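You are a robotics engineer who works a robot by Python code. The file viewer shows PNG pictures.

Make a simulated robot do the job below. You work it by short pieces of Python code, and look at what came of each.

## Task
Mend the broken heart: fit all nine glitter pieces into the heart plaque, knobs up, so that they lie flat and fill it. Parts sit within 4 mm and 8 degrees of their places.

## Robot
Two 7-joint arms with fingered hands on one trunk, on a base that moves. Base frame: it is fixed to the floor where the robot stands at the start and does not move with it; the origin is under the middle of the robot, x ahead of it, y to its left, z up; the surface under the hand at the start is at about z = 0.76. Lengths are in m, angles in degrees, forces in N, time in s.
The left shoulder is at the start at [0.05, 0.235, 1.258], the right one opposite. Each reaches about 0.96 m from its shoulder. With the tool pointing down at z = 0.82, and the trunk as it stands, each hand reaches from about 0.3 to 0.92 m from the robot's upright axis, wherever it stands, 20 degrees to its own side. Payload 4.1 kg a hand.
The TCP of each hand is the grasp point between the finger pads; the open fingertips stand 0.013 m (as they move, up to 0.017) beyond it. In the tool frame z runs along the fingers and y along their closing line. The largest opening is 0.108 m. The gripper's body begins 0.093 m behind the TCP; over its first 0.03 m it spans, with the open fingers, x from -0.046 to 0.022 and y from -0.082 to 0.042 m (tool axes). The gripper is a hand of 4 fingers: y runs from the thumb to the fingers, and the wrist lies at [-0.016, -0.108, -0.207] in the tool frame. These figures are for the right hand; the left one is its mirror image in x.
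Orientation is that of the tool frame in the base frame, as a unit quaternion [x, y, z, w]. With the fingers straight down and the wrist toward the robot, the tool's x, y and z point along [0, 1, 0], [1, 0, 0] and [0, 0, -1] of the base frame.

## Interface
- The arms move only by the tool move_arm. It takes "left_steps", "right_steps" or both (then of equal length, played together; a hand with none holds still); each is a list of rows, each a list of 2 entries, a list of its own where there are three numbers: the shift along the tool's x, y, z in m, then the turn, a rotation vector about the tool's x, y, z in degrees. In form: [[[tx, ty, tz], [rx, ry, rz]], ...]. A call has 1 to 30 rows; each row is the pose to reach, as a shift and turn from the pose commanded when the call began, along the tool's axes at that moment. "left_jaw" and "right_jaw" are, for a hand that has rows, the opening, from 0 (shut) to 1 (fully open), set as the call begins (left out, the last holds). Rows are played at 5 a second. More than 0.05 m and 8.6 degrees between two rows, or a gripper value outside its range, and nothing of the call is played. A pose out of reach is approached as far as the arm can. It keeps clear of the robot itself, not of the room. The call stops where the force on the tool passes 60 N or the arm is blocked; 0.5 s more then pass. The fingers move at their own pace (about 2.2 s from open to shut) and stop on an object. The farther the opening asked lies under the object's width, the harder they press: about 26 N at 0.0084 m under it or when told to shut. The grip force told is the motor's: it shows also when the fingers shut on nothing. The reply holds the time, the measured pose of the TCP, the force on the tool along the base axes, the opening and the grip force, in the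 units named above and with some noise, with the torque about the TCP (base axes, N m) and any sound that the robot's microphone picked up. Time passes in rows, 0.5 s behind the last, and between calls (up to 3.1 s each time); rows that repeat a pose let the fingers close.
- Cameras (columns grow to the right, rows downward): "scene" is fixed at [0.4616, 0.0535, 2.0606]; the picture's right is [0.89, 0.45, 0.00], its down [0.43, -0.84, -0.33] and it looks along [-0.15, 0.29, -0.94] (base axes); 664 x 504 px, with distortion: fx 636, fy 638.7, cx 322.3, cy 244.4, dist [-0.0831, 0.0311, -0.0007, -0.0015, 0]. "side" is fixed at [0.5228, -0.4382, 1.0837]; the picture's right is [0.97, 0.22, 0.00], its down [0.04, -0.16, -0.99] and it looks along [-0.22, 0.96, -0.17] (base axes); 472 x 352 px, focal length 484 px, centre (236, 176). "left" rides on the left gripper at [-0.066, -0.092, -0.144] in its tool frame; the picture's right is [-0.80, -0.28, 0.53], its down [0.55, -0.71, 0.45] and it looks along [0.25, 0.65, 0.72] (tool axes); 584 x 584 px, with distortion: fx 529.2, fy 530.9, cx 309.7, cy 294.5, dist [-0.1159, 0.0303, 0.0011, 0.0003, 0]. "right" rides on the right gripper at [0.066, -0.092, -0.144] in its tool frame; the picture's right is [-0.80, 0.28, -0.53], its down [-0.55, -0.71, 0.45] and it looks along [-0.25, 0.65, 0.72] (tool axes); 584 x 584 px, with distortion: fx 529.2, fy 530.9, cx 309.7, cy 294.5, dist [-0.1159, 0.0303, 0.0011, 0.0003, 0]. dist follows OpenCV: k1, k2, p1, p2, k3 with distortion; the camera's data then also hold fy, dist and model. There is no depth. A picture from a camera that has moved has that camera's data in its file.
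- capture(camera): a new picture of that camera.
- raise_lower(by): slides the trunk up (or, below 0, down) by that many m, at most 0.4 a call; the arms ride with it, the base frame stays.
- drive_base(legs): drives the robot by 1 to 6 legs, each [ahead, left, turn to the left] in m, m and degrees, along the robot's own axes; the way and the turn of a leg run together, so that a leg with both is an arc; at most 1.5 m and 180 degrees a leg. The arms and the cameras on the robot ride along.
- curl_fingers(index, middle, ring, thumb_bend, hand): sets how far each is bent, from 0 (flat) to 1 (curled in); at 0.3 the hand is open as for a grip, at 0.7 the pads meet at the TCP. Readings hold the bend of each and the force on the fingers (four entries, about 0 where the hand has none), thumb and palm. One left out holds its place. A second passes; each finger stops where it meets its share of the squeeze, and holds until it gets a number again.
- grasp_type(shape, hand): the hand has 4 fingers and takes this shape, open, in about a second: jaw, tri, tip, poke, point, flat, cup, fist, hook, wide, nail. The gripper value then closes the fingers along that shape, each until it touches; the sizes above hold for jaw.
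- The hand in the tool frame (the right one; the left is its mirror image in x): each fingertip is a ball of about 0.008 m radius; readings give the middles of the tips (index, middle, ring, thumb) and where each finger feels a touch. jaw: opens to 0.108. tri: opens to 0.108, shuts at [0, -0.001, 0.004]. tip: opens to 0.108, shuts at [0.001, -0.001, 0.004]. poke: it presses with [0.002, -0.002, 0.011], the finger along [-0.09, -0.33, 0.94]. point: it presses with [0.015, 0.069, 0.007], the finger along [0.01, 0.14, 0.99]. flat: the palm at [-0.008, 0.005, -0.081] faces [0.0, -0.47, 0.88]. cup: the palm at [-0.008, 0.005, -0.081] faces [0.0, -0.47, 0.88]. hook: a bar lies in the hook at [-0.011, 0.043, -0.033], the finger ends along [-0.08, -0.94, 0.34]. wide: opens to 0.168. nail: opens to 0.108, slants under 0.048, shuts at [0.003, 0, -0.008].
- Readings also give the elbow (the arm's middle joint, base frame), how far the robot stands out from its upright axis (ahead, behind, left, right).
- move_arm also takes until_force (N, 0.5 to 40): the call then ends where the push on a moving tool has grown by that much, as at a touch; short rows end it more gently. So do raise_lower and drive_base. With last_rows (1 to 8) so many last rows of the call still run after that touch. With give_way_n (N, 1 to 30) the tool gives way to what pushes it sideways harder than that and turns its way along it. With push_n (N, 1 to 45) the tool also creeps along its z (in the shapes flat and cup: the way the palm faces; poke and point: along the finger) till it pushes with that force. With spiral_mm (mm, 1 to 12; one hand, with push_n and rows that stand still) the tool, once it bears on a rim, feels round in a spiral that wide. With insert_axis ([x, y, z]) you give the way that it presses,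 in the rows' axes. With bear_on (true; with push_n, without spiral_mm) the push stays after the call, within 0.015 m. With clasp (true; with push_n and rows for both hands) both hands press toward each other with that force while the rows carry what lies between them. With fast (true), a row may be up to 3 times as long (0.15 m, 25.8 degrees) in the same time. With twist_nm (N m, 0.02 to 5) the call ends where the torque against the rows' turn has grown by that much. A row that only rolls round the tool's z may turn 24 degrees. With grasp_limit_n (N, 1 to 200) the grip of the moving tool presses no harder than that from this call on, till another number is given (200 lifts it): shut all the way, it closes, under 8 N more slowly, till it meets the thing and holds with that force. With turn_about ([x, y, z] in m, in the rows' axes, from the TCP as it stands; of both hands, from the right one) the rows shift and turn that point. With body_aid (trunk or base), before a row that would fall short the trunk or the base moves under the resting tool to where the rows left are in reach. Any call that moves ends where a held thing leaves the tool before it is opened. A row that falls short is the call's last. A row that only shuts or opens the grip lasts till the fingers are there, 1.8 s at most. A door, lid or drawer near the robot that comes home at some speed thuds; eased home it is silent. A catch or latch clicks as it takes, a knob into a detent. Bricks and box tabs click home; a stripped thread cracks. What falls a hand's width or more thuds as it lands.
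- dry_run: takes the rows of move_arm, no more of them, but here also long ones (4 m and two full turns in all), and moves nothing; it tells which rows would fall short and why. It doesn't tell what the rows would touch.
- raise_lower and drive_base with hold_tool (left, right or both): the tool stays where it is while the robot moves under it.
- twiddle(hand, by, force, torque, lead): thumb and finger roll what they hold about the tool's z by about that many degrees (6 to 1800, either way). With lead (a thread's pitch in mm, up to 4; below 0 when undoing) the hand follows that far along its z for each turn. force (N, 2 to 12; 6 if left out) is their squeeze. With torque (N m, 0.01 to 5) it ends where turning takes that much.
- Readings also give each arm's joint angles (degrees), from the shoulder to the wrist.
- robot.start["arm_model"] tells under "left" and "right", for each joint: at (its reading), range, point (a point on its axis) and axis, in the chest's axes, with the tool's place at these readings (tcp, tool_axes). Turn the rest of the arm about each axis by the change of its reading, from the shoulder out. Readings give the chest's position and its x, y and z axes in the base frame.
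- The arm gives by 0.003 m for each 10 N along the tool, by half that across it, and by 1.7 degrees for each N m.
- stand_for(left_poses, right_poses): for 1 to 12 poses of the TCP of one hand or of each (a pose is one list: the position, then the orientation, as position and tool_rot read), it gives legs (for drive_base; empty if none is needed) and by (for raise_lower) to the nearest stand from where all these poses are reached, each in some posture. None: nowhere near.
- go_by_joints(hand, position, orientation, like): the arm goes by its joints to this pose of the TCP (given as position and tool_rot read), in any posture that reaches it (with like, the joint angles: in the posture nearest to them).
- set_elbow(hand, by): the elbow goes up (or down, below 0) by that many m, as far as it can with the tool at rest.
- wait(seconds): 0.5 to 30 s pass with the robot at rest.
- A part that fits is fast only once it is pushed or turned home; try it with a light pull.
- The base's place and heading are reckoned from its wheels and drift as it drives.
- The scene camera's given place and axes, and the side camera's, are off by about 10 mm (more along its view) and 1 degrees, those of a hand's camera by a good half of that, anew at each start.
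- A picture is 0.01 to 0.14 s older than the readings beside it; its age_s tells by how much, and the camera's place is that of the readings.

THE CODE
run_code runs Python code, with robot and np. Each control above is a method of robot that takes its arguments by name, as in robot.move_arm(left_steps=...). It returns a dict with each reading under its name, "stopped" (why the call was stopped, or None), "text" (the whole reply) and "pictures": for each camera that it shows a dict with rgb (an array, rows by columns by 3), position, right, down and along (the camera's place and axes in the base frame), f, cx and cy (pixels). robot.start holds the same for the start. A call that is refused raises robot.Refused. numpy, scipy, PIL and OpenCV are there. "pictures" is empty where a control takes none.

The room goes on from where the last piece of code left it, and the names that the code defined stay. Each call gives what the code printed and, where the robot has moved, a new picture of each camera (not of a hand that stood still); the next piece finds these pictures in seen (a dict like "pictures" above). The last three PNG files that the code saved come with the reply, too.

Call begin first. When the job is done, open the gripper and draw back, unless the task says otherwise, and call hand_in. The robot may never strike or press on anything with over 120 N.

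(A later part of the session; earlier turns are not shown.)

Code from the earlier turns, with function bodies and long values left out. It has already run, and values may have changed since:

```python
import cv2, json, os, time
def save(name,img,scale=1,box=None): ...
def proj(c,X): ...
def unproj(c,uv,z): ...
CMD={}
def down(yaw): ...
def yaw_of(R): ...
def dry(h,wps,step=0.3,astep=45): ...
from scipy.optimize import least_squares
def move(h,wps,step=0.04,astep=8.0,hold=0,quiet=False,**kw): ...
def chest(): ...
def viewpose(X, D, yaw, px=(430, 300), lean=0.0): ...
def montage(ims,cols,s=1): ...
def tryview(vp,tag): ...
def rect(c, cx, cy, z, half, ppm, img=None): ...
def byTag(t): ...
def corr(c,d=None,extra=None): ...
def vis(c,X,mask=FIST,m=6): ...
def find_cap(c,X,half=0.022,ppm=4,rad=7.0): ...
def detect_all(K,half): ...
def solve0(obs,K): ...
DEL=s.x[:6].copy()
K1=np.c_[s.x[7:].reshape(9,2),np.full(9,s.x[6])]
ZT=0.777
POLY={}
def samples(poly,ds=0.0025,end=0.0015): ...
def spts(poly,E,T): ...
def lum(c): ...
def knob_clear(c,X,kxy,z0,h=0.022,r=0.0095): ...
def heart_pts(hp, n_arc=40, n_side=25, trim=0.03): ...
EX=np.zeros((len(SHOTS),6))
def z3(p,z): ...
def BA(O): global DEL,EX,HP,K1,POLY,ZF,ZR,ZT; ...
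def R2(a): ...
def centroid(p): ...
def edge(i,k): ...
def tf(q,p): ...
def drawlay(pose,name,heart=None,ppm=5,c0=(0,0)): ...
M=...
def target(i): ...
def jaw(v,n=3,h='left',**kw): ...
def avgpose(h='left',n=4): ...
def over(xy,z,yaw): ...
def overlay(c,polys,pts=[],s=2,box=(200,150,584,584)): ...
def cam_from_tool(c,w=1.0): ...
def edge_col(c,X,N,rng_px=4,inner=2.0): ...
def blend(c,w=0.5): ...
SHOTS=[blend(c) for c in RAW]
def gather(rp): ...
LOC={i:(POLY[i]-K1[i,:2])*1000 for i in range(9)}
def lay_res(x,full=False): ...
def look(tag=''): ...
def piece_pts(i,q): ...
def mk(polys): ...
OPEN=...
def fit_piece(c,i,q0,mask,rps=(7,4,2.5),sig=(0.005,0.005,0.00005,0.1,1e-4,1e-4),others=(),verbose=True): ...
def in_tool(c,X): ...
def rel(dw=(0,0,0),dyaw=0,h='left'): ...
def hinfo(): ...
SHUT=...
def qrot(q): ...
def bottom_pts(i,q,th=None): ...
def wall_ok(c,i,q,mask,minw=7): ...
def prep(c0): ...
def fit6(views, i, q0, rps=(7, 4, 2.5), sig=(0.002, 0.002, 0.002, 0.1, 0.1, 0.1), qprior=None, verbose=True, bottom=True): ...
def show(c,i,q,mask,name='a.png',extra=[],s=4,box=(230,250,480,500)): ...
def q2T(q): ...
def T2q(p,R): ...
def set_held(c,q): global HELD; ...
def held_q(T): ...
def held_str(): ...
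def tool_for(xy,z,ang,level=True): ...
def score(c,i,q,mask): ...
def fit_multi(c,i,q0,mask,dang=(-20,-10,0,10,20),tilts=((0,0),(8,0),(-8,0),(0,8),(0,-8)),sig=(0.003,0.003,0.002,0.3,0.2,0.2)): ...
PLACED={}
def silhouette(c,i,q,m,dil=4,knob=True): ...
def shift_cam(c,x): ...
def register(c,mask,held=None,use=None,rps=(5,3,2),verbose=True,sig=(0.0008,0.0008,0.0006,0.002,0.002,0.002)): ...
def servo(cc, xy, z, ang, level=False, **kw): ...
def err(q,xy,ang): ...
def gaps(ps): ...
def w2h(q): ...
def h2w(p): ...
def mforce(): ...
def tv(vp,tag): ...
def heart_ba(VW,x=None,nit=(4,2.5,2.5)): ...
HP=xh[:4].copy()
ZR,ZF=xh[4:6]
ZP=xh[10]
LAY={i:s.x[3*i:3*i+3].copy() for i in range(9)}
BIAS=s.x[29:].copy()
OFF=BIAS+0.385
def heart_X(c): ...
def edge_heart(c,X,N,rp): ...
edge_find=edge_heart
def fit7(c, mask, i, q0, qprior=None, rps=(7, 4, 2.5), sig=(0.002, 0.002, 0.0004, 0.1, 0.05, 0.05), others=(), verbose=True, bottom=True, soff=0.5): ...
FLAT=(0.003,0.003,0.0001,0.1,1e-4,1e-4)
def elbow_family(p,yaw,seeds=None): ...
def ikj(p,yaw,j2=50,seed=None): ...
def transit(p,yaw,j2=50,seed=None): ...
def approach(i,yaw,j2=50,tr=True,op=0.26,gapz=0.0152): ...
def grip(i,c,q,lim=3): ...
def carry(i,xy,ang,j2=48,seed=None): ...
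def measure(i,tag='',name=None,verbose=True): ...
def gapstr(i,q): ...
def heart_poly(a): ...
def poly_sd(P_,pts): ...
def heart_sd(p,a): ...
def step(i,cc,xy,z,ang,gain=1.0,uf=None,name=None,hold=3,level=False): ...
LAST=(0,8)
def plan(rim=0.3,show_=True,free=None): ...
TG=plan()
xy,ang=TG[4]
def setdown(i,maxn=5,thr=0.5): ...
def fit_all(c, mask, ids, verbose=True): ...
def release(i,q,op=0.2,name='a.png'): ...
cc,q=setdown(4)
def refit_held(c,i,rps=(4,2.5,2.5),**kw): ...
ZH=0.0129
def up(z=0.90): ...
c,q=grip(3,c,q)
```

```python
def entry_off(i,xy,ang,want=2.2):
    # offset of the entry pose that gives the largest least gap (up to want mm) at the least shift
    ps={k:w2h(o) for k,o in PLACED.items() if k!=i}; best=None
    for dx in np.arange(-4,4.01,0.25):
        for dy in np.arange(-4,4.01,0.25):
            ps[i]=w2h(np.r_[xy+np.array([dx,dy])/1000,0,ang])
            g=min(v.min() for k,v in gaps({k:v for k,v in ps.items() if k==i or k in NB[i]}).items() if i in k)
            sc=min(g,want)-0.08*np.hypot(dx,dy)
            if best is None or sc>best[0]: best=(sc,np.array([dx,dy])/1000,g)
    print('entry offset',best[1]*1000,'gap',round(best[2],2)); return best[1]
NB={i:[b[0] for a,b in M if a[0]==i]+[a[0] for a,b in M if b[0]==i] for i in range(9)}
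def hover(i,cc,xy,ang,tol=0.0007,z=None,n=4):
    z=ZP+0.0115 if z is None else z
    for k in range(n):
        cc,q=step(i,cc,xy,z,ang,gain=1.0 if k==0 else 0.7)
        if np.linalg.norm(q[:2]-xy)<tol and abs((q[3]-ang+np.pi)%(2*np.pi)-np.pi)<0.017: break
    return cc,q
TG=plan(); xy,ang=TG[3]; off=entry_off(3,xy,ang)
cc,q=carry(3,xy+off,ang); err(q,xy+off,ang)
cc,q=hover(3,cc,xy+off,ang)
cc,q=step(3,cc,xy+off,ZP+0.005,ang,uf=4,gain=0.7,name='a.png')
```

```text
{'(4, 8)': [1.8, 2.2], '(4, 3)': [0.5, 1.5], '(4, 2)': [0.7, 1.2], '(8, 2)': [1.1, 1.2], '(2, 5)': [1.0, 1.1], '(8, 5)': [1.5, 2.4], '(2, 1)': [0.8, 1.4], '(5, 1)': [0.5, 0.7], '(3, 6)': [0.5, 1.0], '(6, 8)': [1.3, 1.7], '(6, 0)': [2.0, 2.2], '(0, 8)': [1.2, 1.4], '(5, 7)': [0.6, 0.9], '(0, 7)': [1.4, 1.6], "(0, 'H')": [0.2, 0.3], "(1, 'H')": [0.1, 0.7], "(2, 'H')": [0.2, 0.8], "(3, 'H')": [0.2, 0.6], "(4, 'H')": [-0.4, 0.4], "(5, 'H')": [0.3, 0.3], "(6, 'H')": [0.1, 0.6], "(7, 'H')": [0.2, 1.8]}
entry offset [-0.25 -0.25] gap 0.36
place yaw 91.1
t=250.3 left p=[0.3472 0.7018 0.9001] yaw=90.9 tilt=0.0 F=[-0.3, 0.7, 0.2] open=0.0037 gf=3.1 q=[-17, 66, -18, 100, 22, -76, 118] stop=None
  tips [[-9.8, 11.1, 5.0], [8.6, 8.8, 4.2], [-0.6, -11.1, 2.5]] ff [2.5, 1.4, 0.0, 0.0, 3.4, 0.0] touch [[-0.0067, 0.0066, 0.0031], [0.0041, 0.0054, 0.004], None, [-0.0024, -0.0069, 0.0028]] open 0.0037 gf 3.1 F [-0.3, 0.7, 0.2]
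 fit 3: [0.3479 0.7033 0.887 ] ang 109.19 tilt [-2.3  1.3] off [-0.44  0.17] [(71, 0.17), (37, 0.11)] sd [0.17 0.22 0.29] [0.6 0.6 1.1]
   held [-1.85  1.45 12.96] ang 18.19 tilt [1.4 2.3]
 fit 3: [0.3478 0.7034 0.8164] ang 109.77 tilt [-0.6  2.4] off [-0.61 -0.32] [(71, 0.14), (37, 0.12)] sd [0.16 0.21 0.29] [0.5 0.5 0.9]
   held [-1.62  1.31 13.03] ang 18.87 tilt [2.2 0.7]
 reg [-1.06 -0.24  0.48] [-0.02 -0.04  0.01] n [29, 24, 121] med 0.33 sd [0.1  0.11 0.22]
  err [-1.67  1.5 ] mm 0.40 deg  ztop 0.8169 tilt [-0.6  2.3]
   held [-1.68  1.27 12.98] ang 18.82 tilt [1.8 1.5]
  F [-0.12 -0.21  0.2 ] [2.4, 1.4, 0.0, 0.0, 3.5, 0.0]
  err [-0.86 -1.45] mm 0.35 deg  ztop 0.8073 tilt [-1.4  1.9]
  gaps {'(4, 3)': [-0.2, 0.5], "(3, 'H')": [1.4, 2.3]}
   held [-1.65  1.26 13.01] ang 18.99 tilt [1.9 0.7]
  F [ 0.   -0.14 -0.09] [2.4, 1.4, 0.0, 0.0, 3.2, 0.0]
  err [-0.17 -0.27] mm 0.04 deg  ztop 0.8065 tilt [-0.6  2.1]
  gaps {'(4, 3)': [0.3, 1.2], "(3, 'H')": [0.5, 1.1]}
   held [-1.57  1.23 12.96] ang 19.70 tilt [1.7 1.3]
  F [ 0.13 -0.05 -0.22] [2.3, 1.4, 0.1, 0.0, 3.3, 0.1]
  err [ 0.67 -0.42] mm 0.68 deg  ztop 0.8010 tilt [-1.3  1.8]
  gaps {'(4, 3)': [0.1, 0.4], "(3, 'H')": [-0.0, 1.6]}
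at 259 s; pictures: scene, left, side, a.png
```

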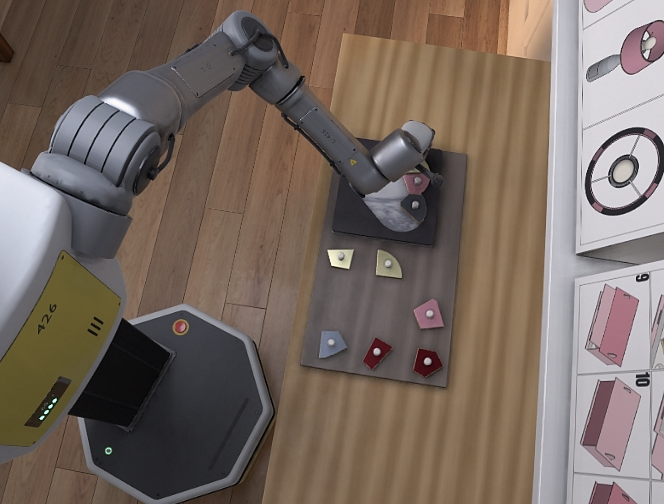

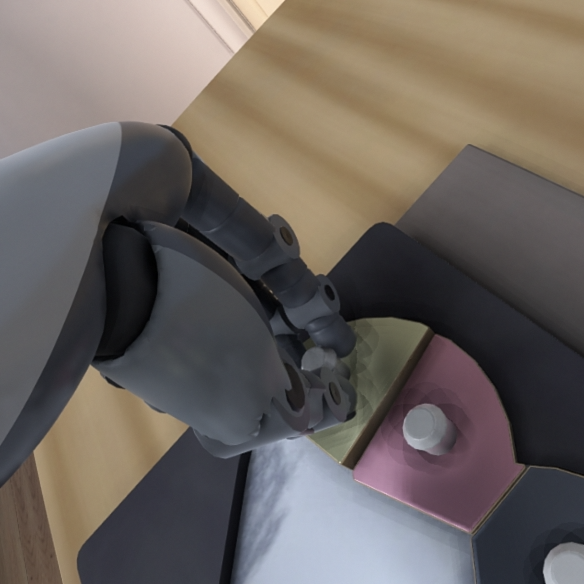

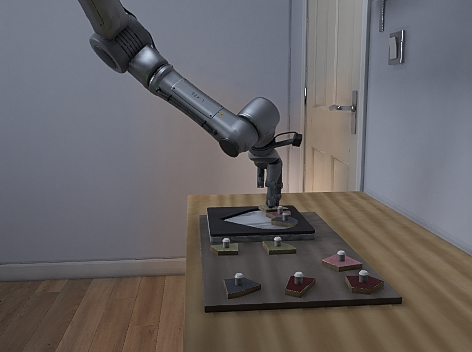

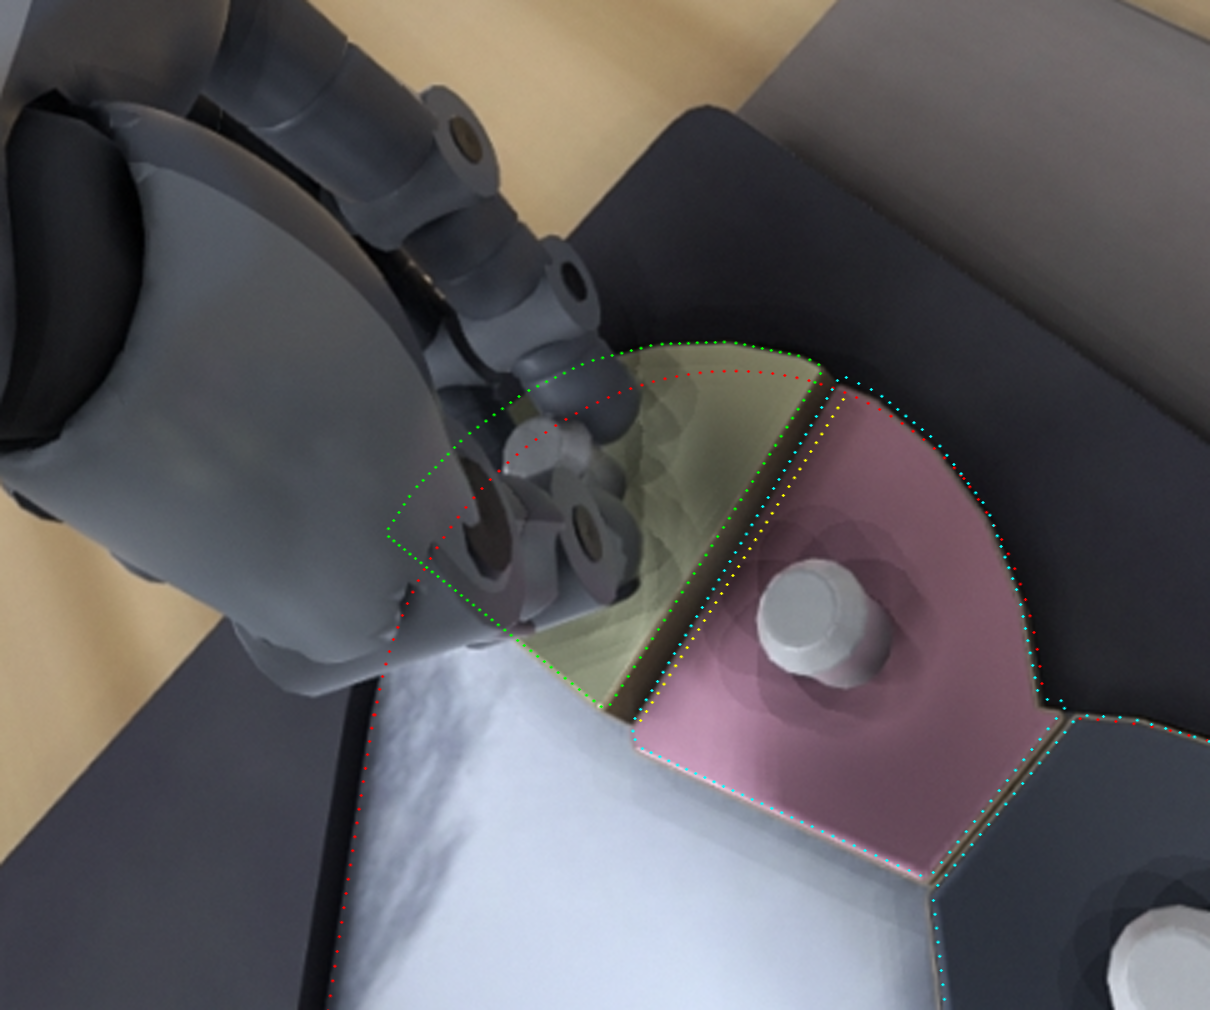

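```python
def entry_pose(i,xy,ang,want=2.0):
    base={k:w2h(o) for k,o in PLACED.items() if k!=i and k in NB[i]}; h0=w2h(np.r_[xy,0,ang])
    def f(x):
        g=np.concatenate([v for k,v in gaps({**base,i:h0+x}).items() if i in k])
        return np.r_[np.exp(-(g-want)/0.7)*0.3/np.sqrt(len(g)/10),x[:2]*0.07,x[2]*2]
    s=least_squares(f,np.zeros(3),x_scale=[1,1,0.03]); exy,eang=h2w(h0+s.x)
    print('entry',((exy-xy)*1000).round(2),np.degrees(s.x[2]).round(2)); gapstr(i,np.r_[exy,0,eang]); return exy,eang
exy,eang=entry_pose(3,xy,ang,1.0)
cc,q=step(3,cc,exy,ZP+0.001,eang,uf=4,gain=0.8)
def settle(i,cc,xy,ang,n=4,z=None):
    for k in range(n):
        cc,q=step(i,cc,xy,ZP+0.0008 if z is None else z,ang,gain=0.7)
        if np.linalg.norm(q[:2]-xy)<0.0004 and abs((q[3]-ang+np.pi)%(2*np.pi)-np.pi)<0.012: break
        if np.linalg.norm(mforce()[:2])>1.5: print('  touching'); break
    return cc,q
cc,q=settle(3,cc,xy,ang)
cc,q=measure(3,name='a.png')
```

```text
entry [-2.62 -1.68] 1.61
  gaps {'(4, 3)': [0.7, 1.4], "(3, 'H')": [1.0, 2.9]}
   held [-1.65  1.18 12.97] ang 19.45 tilt [1.5 1.3]
  F [-0.09  0.07 -0.46] [2.5, 1.4, 0.0, 0.0, 3.2, 0.1]
  err [ 0.89 -0.31] mm -0.46 deg  ztop 0.7973 tilt [-1.4  1.8]
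  gaps {'(4, 3)': [0.2, 0.4], "(3, 'H')": [1.6, 2.7]}
   held [-1.79  1.25 12.96] ang 19.57 tilt [0.9 0.7]
  F [-0.05 -0.07  0.97] [2.9, 1.3, 0.1, 0.0, 3.3, 0.1]
  err [-1.53 -0.14] mm 0.69 deg  ztop 0.7956 tilt [-0.5  0.9]
  gaps {'(4, 3)': [1.6, 1.9], "(3, 'H')": [-0.1, 1.5]}
   held [-1.62  1.13 12.98] ang 20.77 tilt [0.7 0.6]
  F [ 0.23 -0.72 -0.28] [2.3, 1.8, 0.0, 0.1, 4.6, 0.1]
  err [-0.73  0.3 ] mm 0.88 deg  ztop 0.7963 tilt [-0.7  0.7]
  gaps {'(4, 3)': [1.6, 1.7], "(3, 'H')": [-0.0, 0.5]}
   held [-1.71  1.45 12.97] ang 20.78 tilt [0.4 0.3]
  F [-0.06 -0.01 -0.38] [2.5, 1.7, 0.1, 0.0, 3.8, 0.0]
  err [-0.08  0.04] mm 0.30 deg  ztop 0.7968 tilt [-0.3  0.7]
  gaps {'(4, 3)': [0.7, 1.4], "(3, 'H')": [0.1, 0.6]}
 fit 3: [0.3491 0.7021 0.7965] ang 109.60 tilt [-0.3  0.6] off [-0.5  0. ] [(72, 0.15)] sd [0.16 0.22 0.29] [0.4 0.5 0.8]
   held [-1.71  1.45 12.98] ang 20.72 tilt [0.3 0.2]
 reg [-0.69 -0.08 -0.45] [-0.02 -0.1   0.05] n [16, 32, 58] med 0.37 sd [0.11 0.1  0.37]
at 265 s; pictures: scene, left, side, a.png
```

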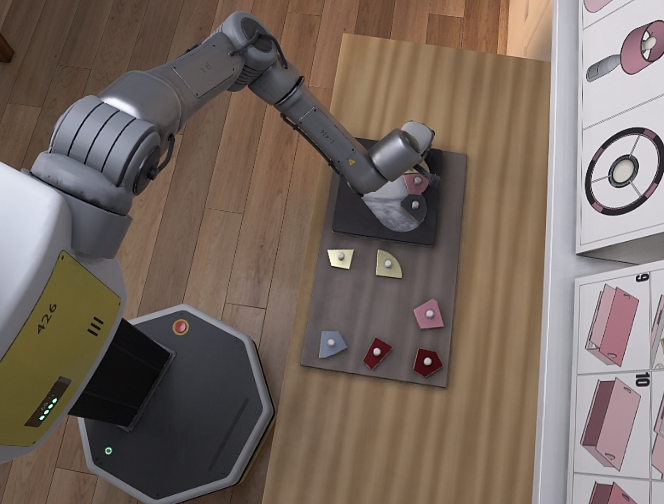

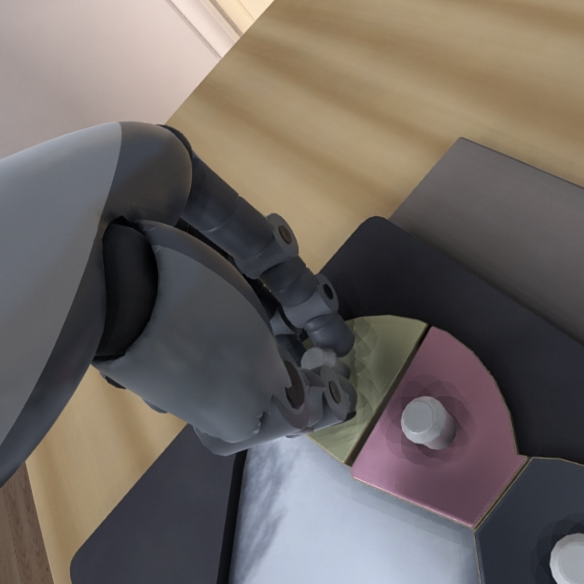

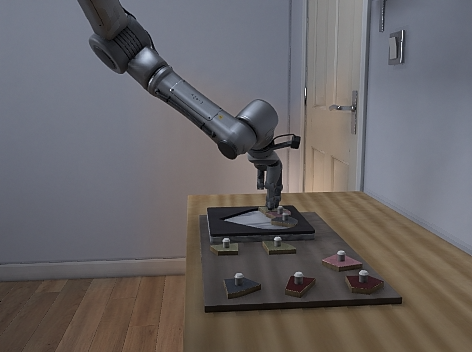

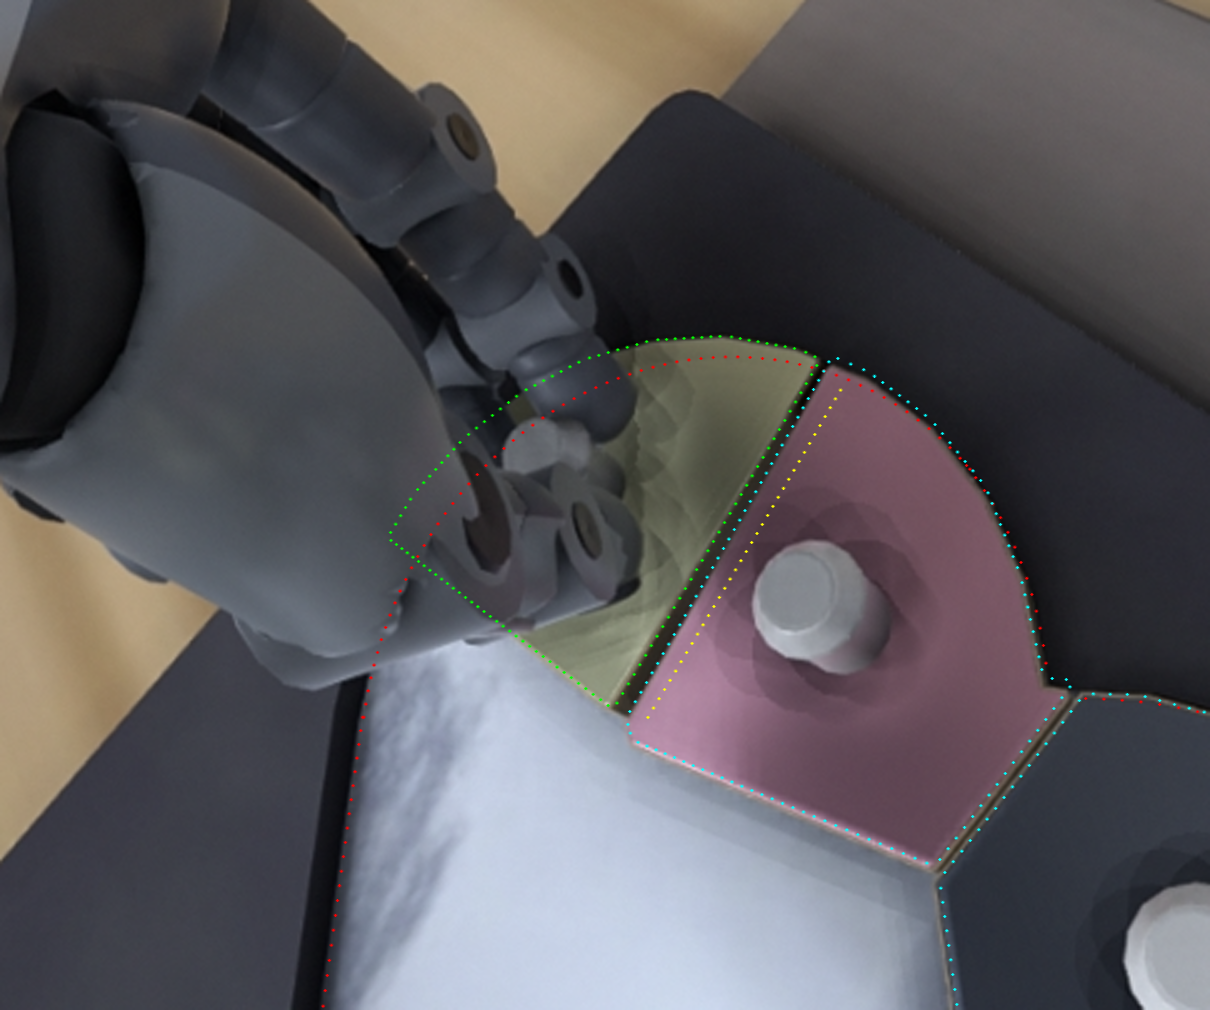

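```python
cc,q=setdown(3,thr=0.4); err(q,xy,ang); release(3,q,name=None)
def survey(views=((50,(0.335,0.635),0.36),(5,(0.335,0.635),0.36)),name='a.png'):
    up(0.92); V=[]
    for yaw,ctr,D in views:
        vp=viewpose((ctr[0],ctr[1],0.79),D,yaw,px=(460,300))
        t=dry('left',[vp])
        if not t.startswith('every'): print(t[:150]); continue
        move('left',[vp],hold=3,quiet=True); V.append(look('survey'))
    return V
def joint_fit(V,mask,rps=(4,2.5,2.5)):
    ids=list(PLACED); nv=len(V); x0=np.r_[np.concatenate([PLACED[i][[0,1,3]] for i in ids]),np.zeros(6*nv),np.zeros(len(ids))]; b=3*len(ids); b2=b+6*nv
    sig=np.r_[np.tile([0.003,0.003,0.1],len(ids)),np.tile([0.0008,0.0008,0.0006,0.0015,0.0015,0.0015],nv),np.full(len(ids),0.4)]; x=x0.copy()
    def ps(x): return {i:np.r_[x[3*k:3*k+2],ZP,x[3*k+2],0,0] for k,i in enumerate(ids)}
    for rp in rps:
        D=[]; Q=ps(x)
        for v,c in enumerate(V):
            cc=shift_cam(c,x[b+6*v:b+6*v+6]); m=mask
            for i in ids: m=silhouette(cc,i,Q[i],m,4)
            X,N,far=heart_X(cc); ok=vis(cc,X,m)&vis(cc,X-0.003*N,m)
            if ok.sum()>3: e,n,st=edge_find(cc,X[ok],N[ok],rp); g=st>0.01; D.append((v,'H',X[ok][g],e[g],n[g]))
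            for i in ids:
                X,N=piece_pts(i,Q[i]); ok=vis(cc,X,mask)
                for o in Q.values(): ok&=knob_clear(cc,X,o[:2],o[2],h=0.018,r=0.0085)
                if ok.sum()>5: e,n,st=edge_col(cc,X[ok],N[ok],min(rp,3)); g=st>0.025; D.append((v,i,np.where(ok)[0][g],e[g],n[g]))
        def res(x):
            cs=[shift_cam(c,x[b+6*v:b+6*v+6]) for v,c in enumerate(V)]; XP={i:piece_pts(i,q)[0] for i,q in ps(x).items()}
            return [((proj(cs[v],idx if t=='H' else XP[t][idx])-e)*n).sum(1)+(0 if t=='H' else x[b2+ids.index(t)]) for v,t,idx,e,n in D]
        def f(x):
            r=np.concatenate(res(x))/0.7; return np.r_[np.sign(r)*np.sqrt(np.log1p(2*r*r)/2),(x-x0)/sig]
        x=least_squares(f,x,x_scale=np.minimum(sig,np.where(sig>0.05,sig,0.001)),max_nfev=10).x
    Q=ps(x); print('med',[(d[0],d[1],len(r),round(float(np.median(np.abs(r))),2)) for d,r in zip(D,res(x)) if len(r)],'offs',x[b2:].round(2))
    for i in ids:
        t=target(i); print(i,'change',((Q[i][:2]-PLACED[i][:2])*1000).round(2),np.degrees(Q[i][3]-PLACED[i][3]).round(2),' from nominal',((Q[i][:2]-t[0])*1000).round(2),round((np.degrees(Q[i][3])-t[1]+180)%360-180,2)); PLACED[i]=Q[i]
    print({str(k):[round(float(g.min()),1),round(float(g.max()),1)] for k,g in gaps({i:w2h(q) for i,q in PLACED.items()}).items()})
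    return [shift_cam(c,x[b+6*v:b+6*v+6]) for v,c in enumerate(V)]
def topview(cc,name='a.png',ppm=5,dots=True):
    cx,cy=0.33,0.63; im=rect(cc,cx,cy,ZP,0.11,ppm); n=im.shape[0]
    if dots:
        for X,col in [(piece_pts(i,q)[0][::2],(0,255,255)) for i,q in PLACED.items()]+[(z3(heart_X(cc)[0][:,:2],ZR),(255,0,0))]:
            Y=unproj(cc,proj(cc,X),ZP)
            for p in Y: cv2.circle(im,(int(((p[0]-cx)*1000*ppm+(n-1)/2)*16),int((-(p[1]-cy)*1000*ppm+(n-1)/2)*16)),12,col,-1,cv2.LINE_AA,4)
    if name: save(name,im)
    return im
V=survey(); CS=joint_fit(V,OPEN); topview(CS[0]);
```

```text
held [-1.5   0.97 12.99] ang 20.82 tilt [ 0.4 -0.1]
  F [-1.57 -1.45  0.27] ztop 0.7955
   held [-1.46  0.91 12.96] ang 20.57 tilt [0.2 0. ]
  F [-1.22 -1.13  0.36] ztop 0.7954
   held [-1.54  1.23 12.96] ang 20.63 tilt [ 0.2 -0. ]
  F [-0.61 -0.92  0.14] ztop 0.7951
   held [-1.45  1.23 12.96] ang 20.67 tilt [ 0.  -0.3]
  F [-0.23 -0.24  2.05] ztop 0.7946
  err [-0.12  0.37] mm 0.20 deg  ztop 0.7946 tilt [0.4 0.2]
  tips [[-9.9, 19.4, 4.5], [8.0, 16.9, 4.2], [-0.3, -17.1, 3.6]] ff [1.7, 0.0, 0.1, 0.0, 1.2, 0.0] touch [[-0.0119, 0.0202, 0.0126], None, None, [-0.0028, -0.0203, 0.0136]] open 0.0217 gf 0.3 F [-0.2, -0.32, 2.47]
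 reg [-0.1  -0.71  1.  ] [ 0.02 -0.07  0.05] n [20, 28, 116] med 0.36 sd [0.12 0.12 0.26]
 fit 3: [0.349  0.702  0.7954] ang 109.31 tilt [0. 0.] off [0.44 0.  ] [(90, 0.07)] sd [0.08 0.07 0.1 ] [0.2 0.  0. ]
 moved on release [ 0.48 -0.24] -0.27
  gaps {'(4, 3)': [0.4, 1.4], "(3, 'H')": [-0.2, 0.6]}
med [(0, 'H', 101, 0.05), (0, 2, 112, 0.12), (0, 4, 121, 0.24), (0, 3, 120, 0.17), (1, 'H', 118, 0.1), (1, 2, 118, 0.12), (1, 4, 121, 0.24), (1, 3, 95, 0.17)] offs [-0.14 -0.17 -0.21]
2 change [ 0.06 -0.02] 0.13  from nominal [0.26 0.22] 0.2
4 change [0.64 0.33] 0.02  from nominal [1.57 1.07] 0.48
3 change [0.73 0.26] -0.35  from nominal [1.44 0.93] -0.74
{'(4, 3)': [0.1, 1.5], '(4, 2)': [0.9, 1.3], "(2, 'H')": [0.2, 0.7], "(3, 'H')": [-0.8, 0.6], "(4, 'H')": [-1.1, -0.1]}
at 282 s; pictures: scene, left, side, a.png
```

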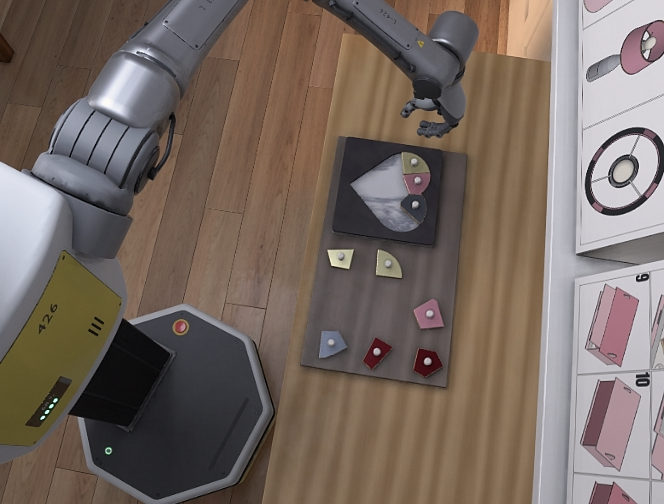

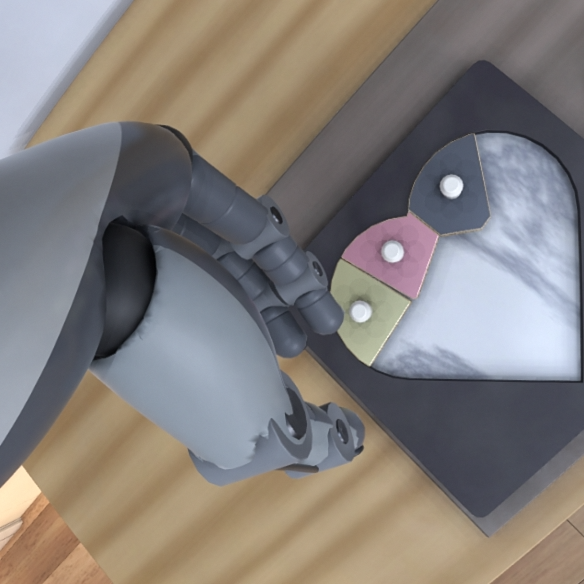

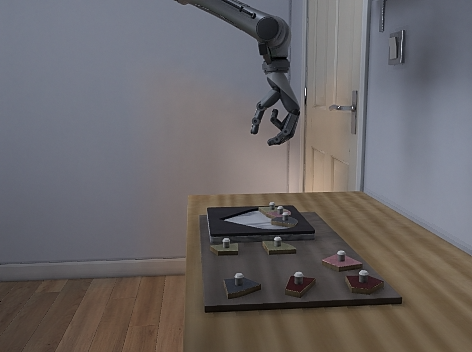

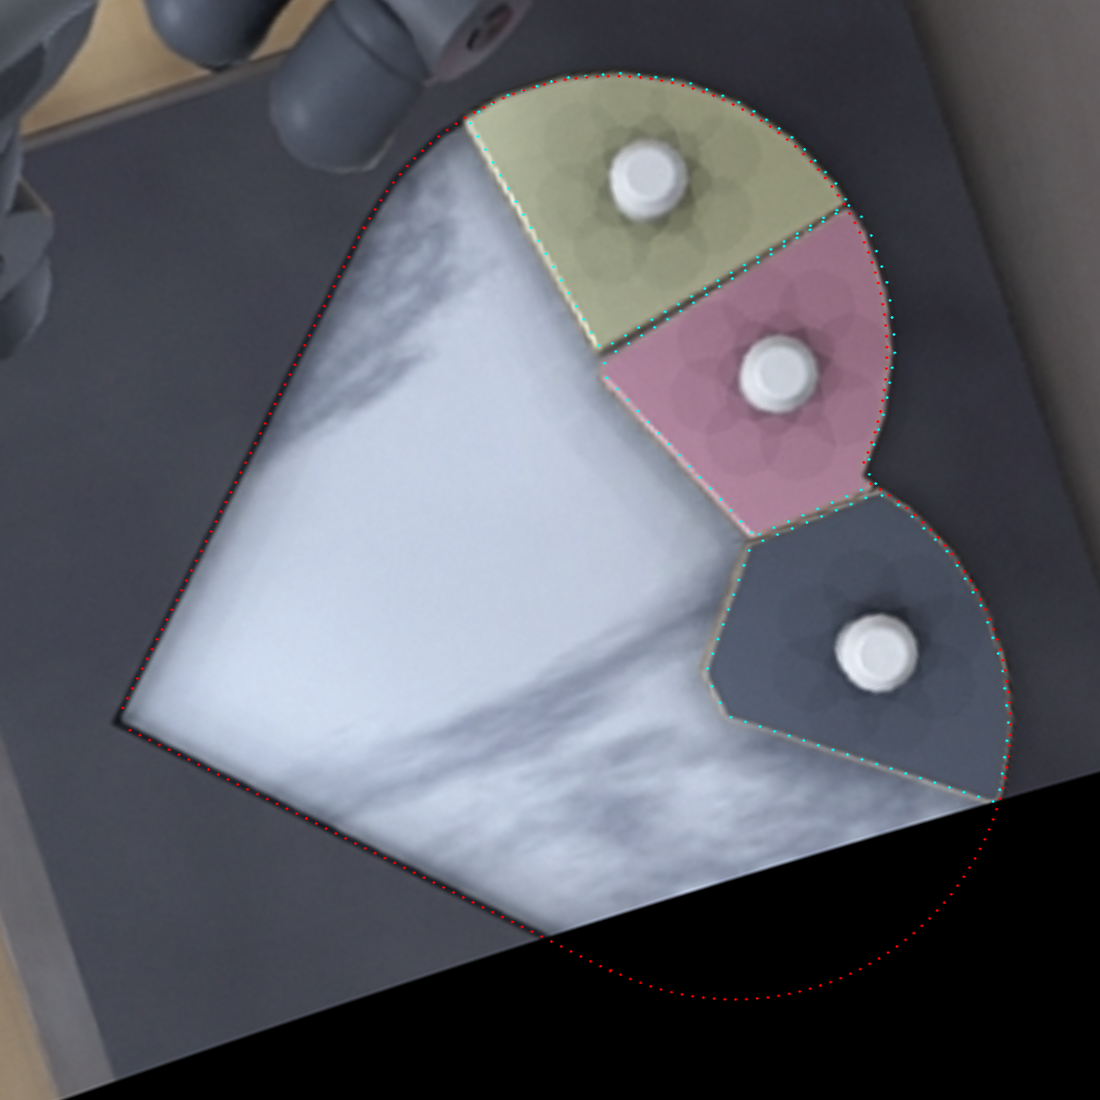

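```python
def closeup(i,ppm=9,half=0.044):
    j=[k for k,c in enumerate(SHOTS[:22]) if c['tag']==f'close{i}'][0]; c=corr(SHOTS[j],DEL,EX[j])
    im=rect(c,K1[i,0],K1[i,1],ZT,half,ppm); n=im.shape[0]
    for P_,col in((POLY[i],(0,255,0)),):
        p,_=spts(P_,*samples(P_,0.002,0.0002))
        for u in p: cv2.circle(im,(int(((u[0]-K1[i,0])*1000*ppm+(n-1)/2)*16),int((-(u[1]-K1[i,1])*1000*ppm+(n-1)/2)*16)),14,col,-1,cv2.LINE_AA,4)
    return im
save('a.png',montage([closeup(i,8) for i in(4,5,6,0)],2))
save('b.png',montage([closeup(i,8) for i in(1,3,7,8)],2))
```

```text
at 282 s; pictures: a.png, b.png
```

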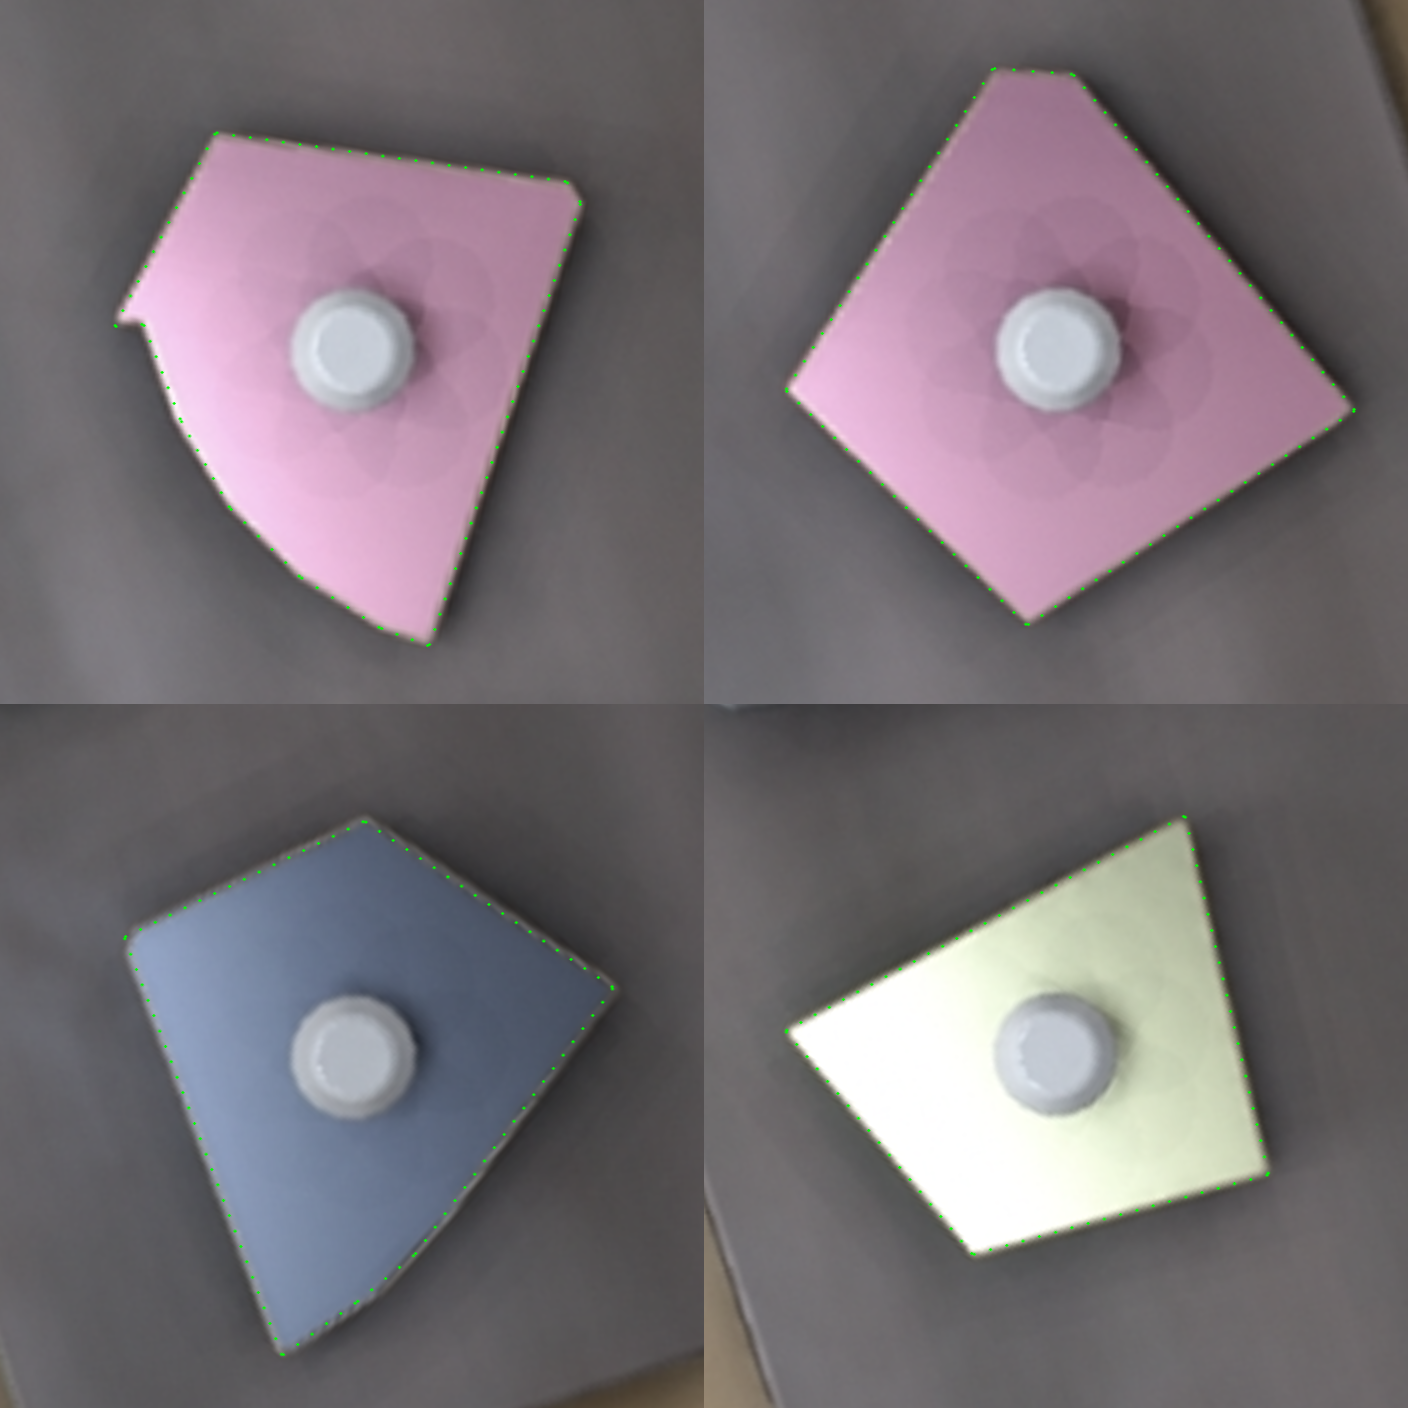

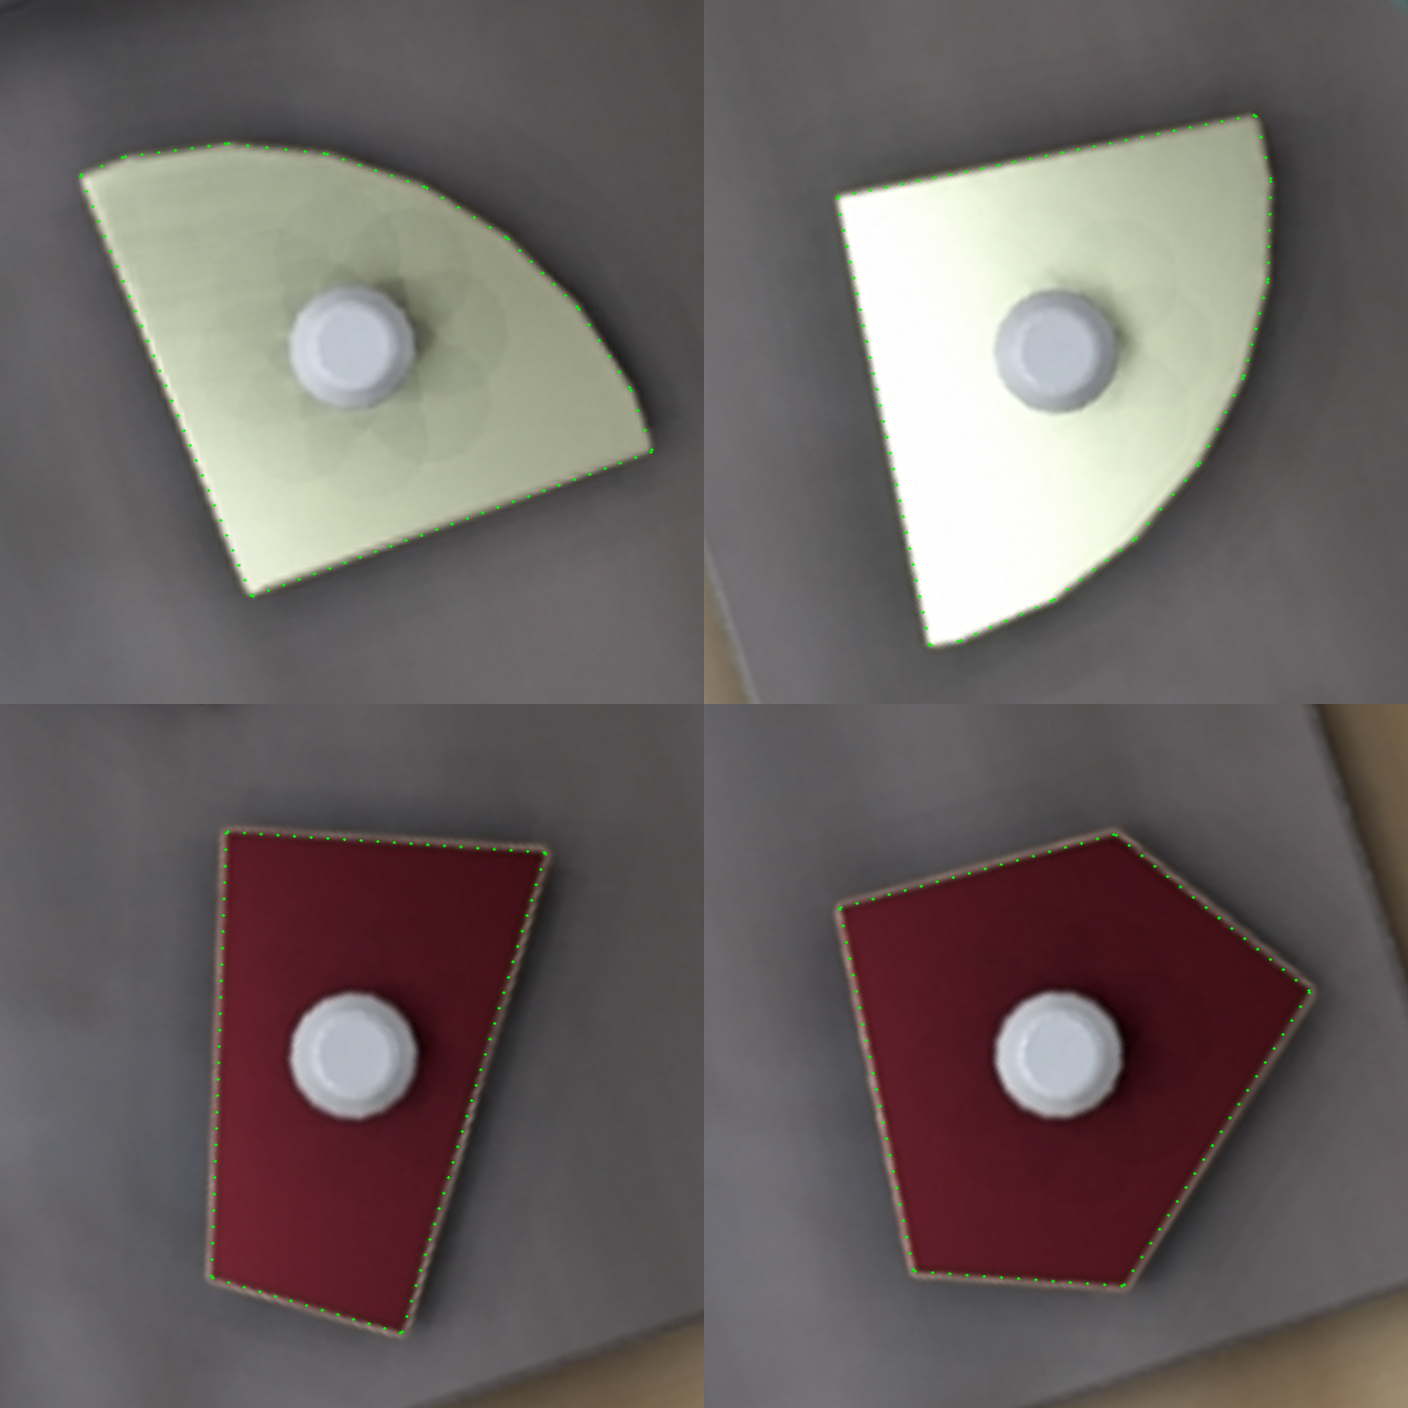

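```python
def inset(p,d):
    e=np.roll(p,-1,0)-p; e/=np.linalg.norm(e,axis=1,keepdims=True); n=np.c_[-e[:,1],e[:,0]]; n0=np.roll(n,1,0)
    return p-d*(n+n0)/(1+(n*n0).sum(1))[:,None]
for i,d in{4:0.45,5:0.45,0:0.15,1:0.15,3:0.15}.items():
    LOC[i]=inset(LOC[i],d); OFF[i]+=d; BIAS[i]+=d
CH=np.full(9,0.00075); TH=0.0088
PLACED[4][:2]-=[0.0006,0.0003]; PLACED[3][:2]-=[0.0005,0.0002]
CS=joint_fit(V,OPEN)
ims=[rect(cc,0.372,0.672,ZP,0.058,6) for cc in CS]
for im,cc in zip(list(ims),CS):
    im=im.copy(); n=im.shape[0]
    for X,col in [(piece_pts(i,q)[0][::2],(0,255,255)) for i,q in PLACED.items()]+[(z3(heart_X(cc)[0][:,:2],ZR),(255,0,0))]:
        for p in unproj(cc,proj(cc,X),ZP): cv2.circle(im,(int(((p[0]-0.372)*6000+(n-1)/2)*16),int((-(p[1]-0.672)*6000+(n-1)/2)*16)),12,col,-1,cv2.LINE_AA,4)
    ims.append(im)
save('a.png',montage(ims,2))
```

```text
med [(0, 'H', 101, 0.05), (0, 2, 112, 0.12), (0, 4, 121, 0.24), (0, 3, 120, 0.17), (1, 'H', 118, 0.1), (1, 2, 118, 0.12), (1, 4, 121, 0.23), (1, 3, 95, 0.17)] offs [-0.15  0.47 -0.01]
2 change [-0.02 -0.  ] 0.0  from nominal [0.25 0.22] 0.2
4 change [0.57 0.29] 0.01  from nominal [1.54 1.06] 0.48
3 change [0.49 0.18] -0.01  from nominal [1.43 0.91] -0.76
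{'(4, 3)': [0.0, 1.5], '(4, 2)': [0.9, 1.3], "(2, 'H')": [0.3, 0.7], "(3, 'H')": [-0.7, 0.6], "(4, 'H')": [-1.1, -0.1]}
at 282 s; pictures: a.png
```

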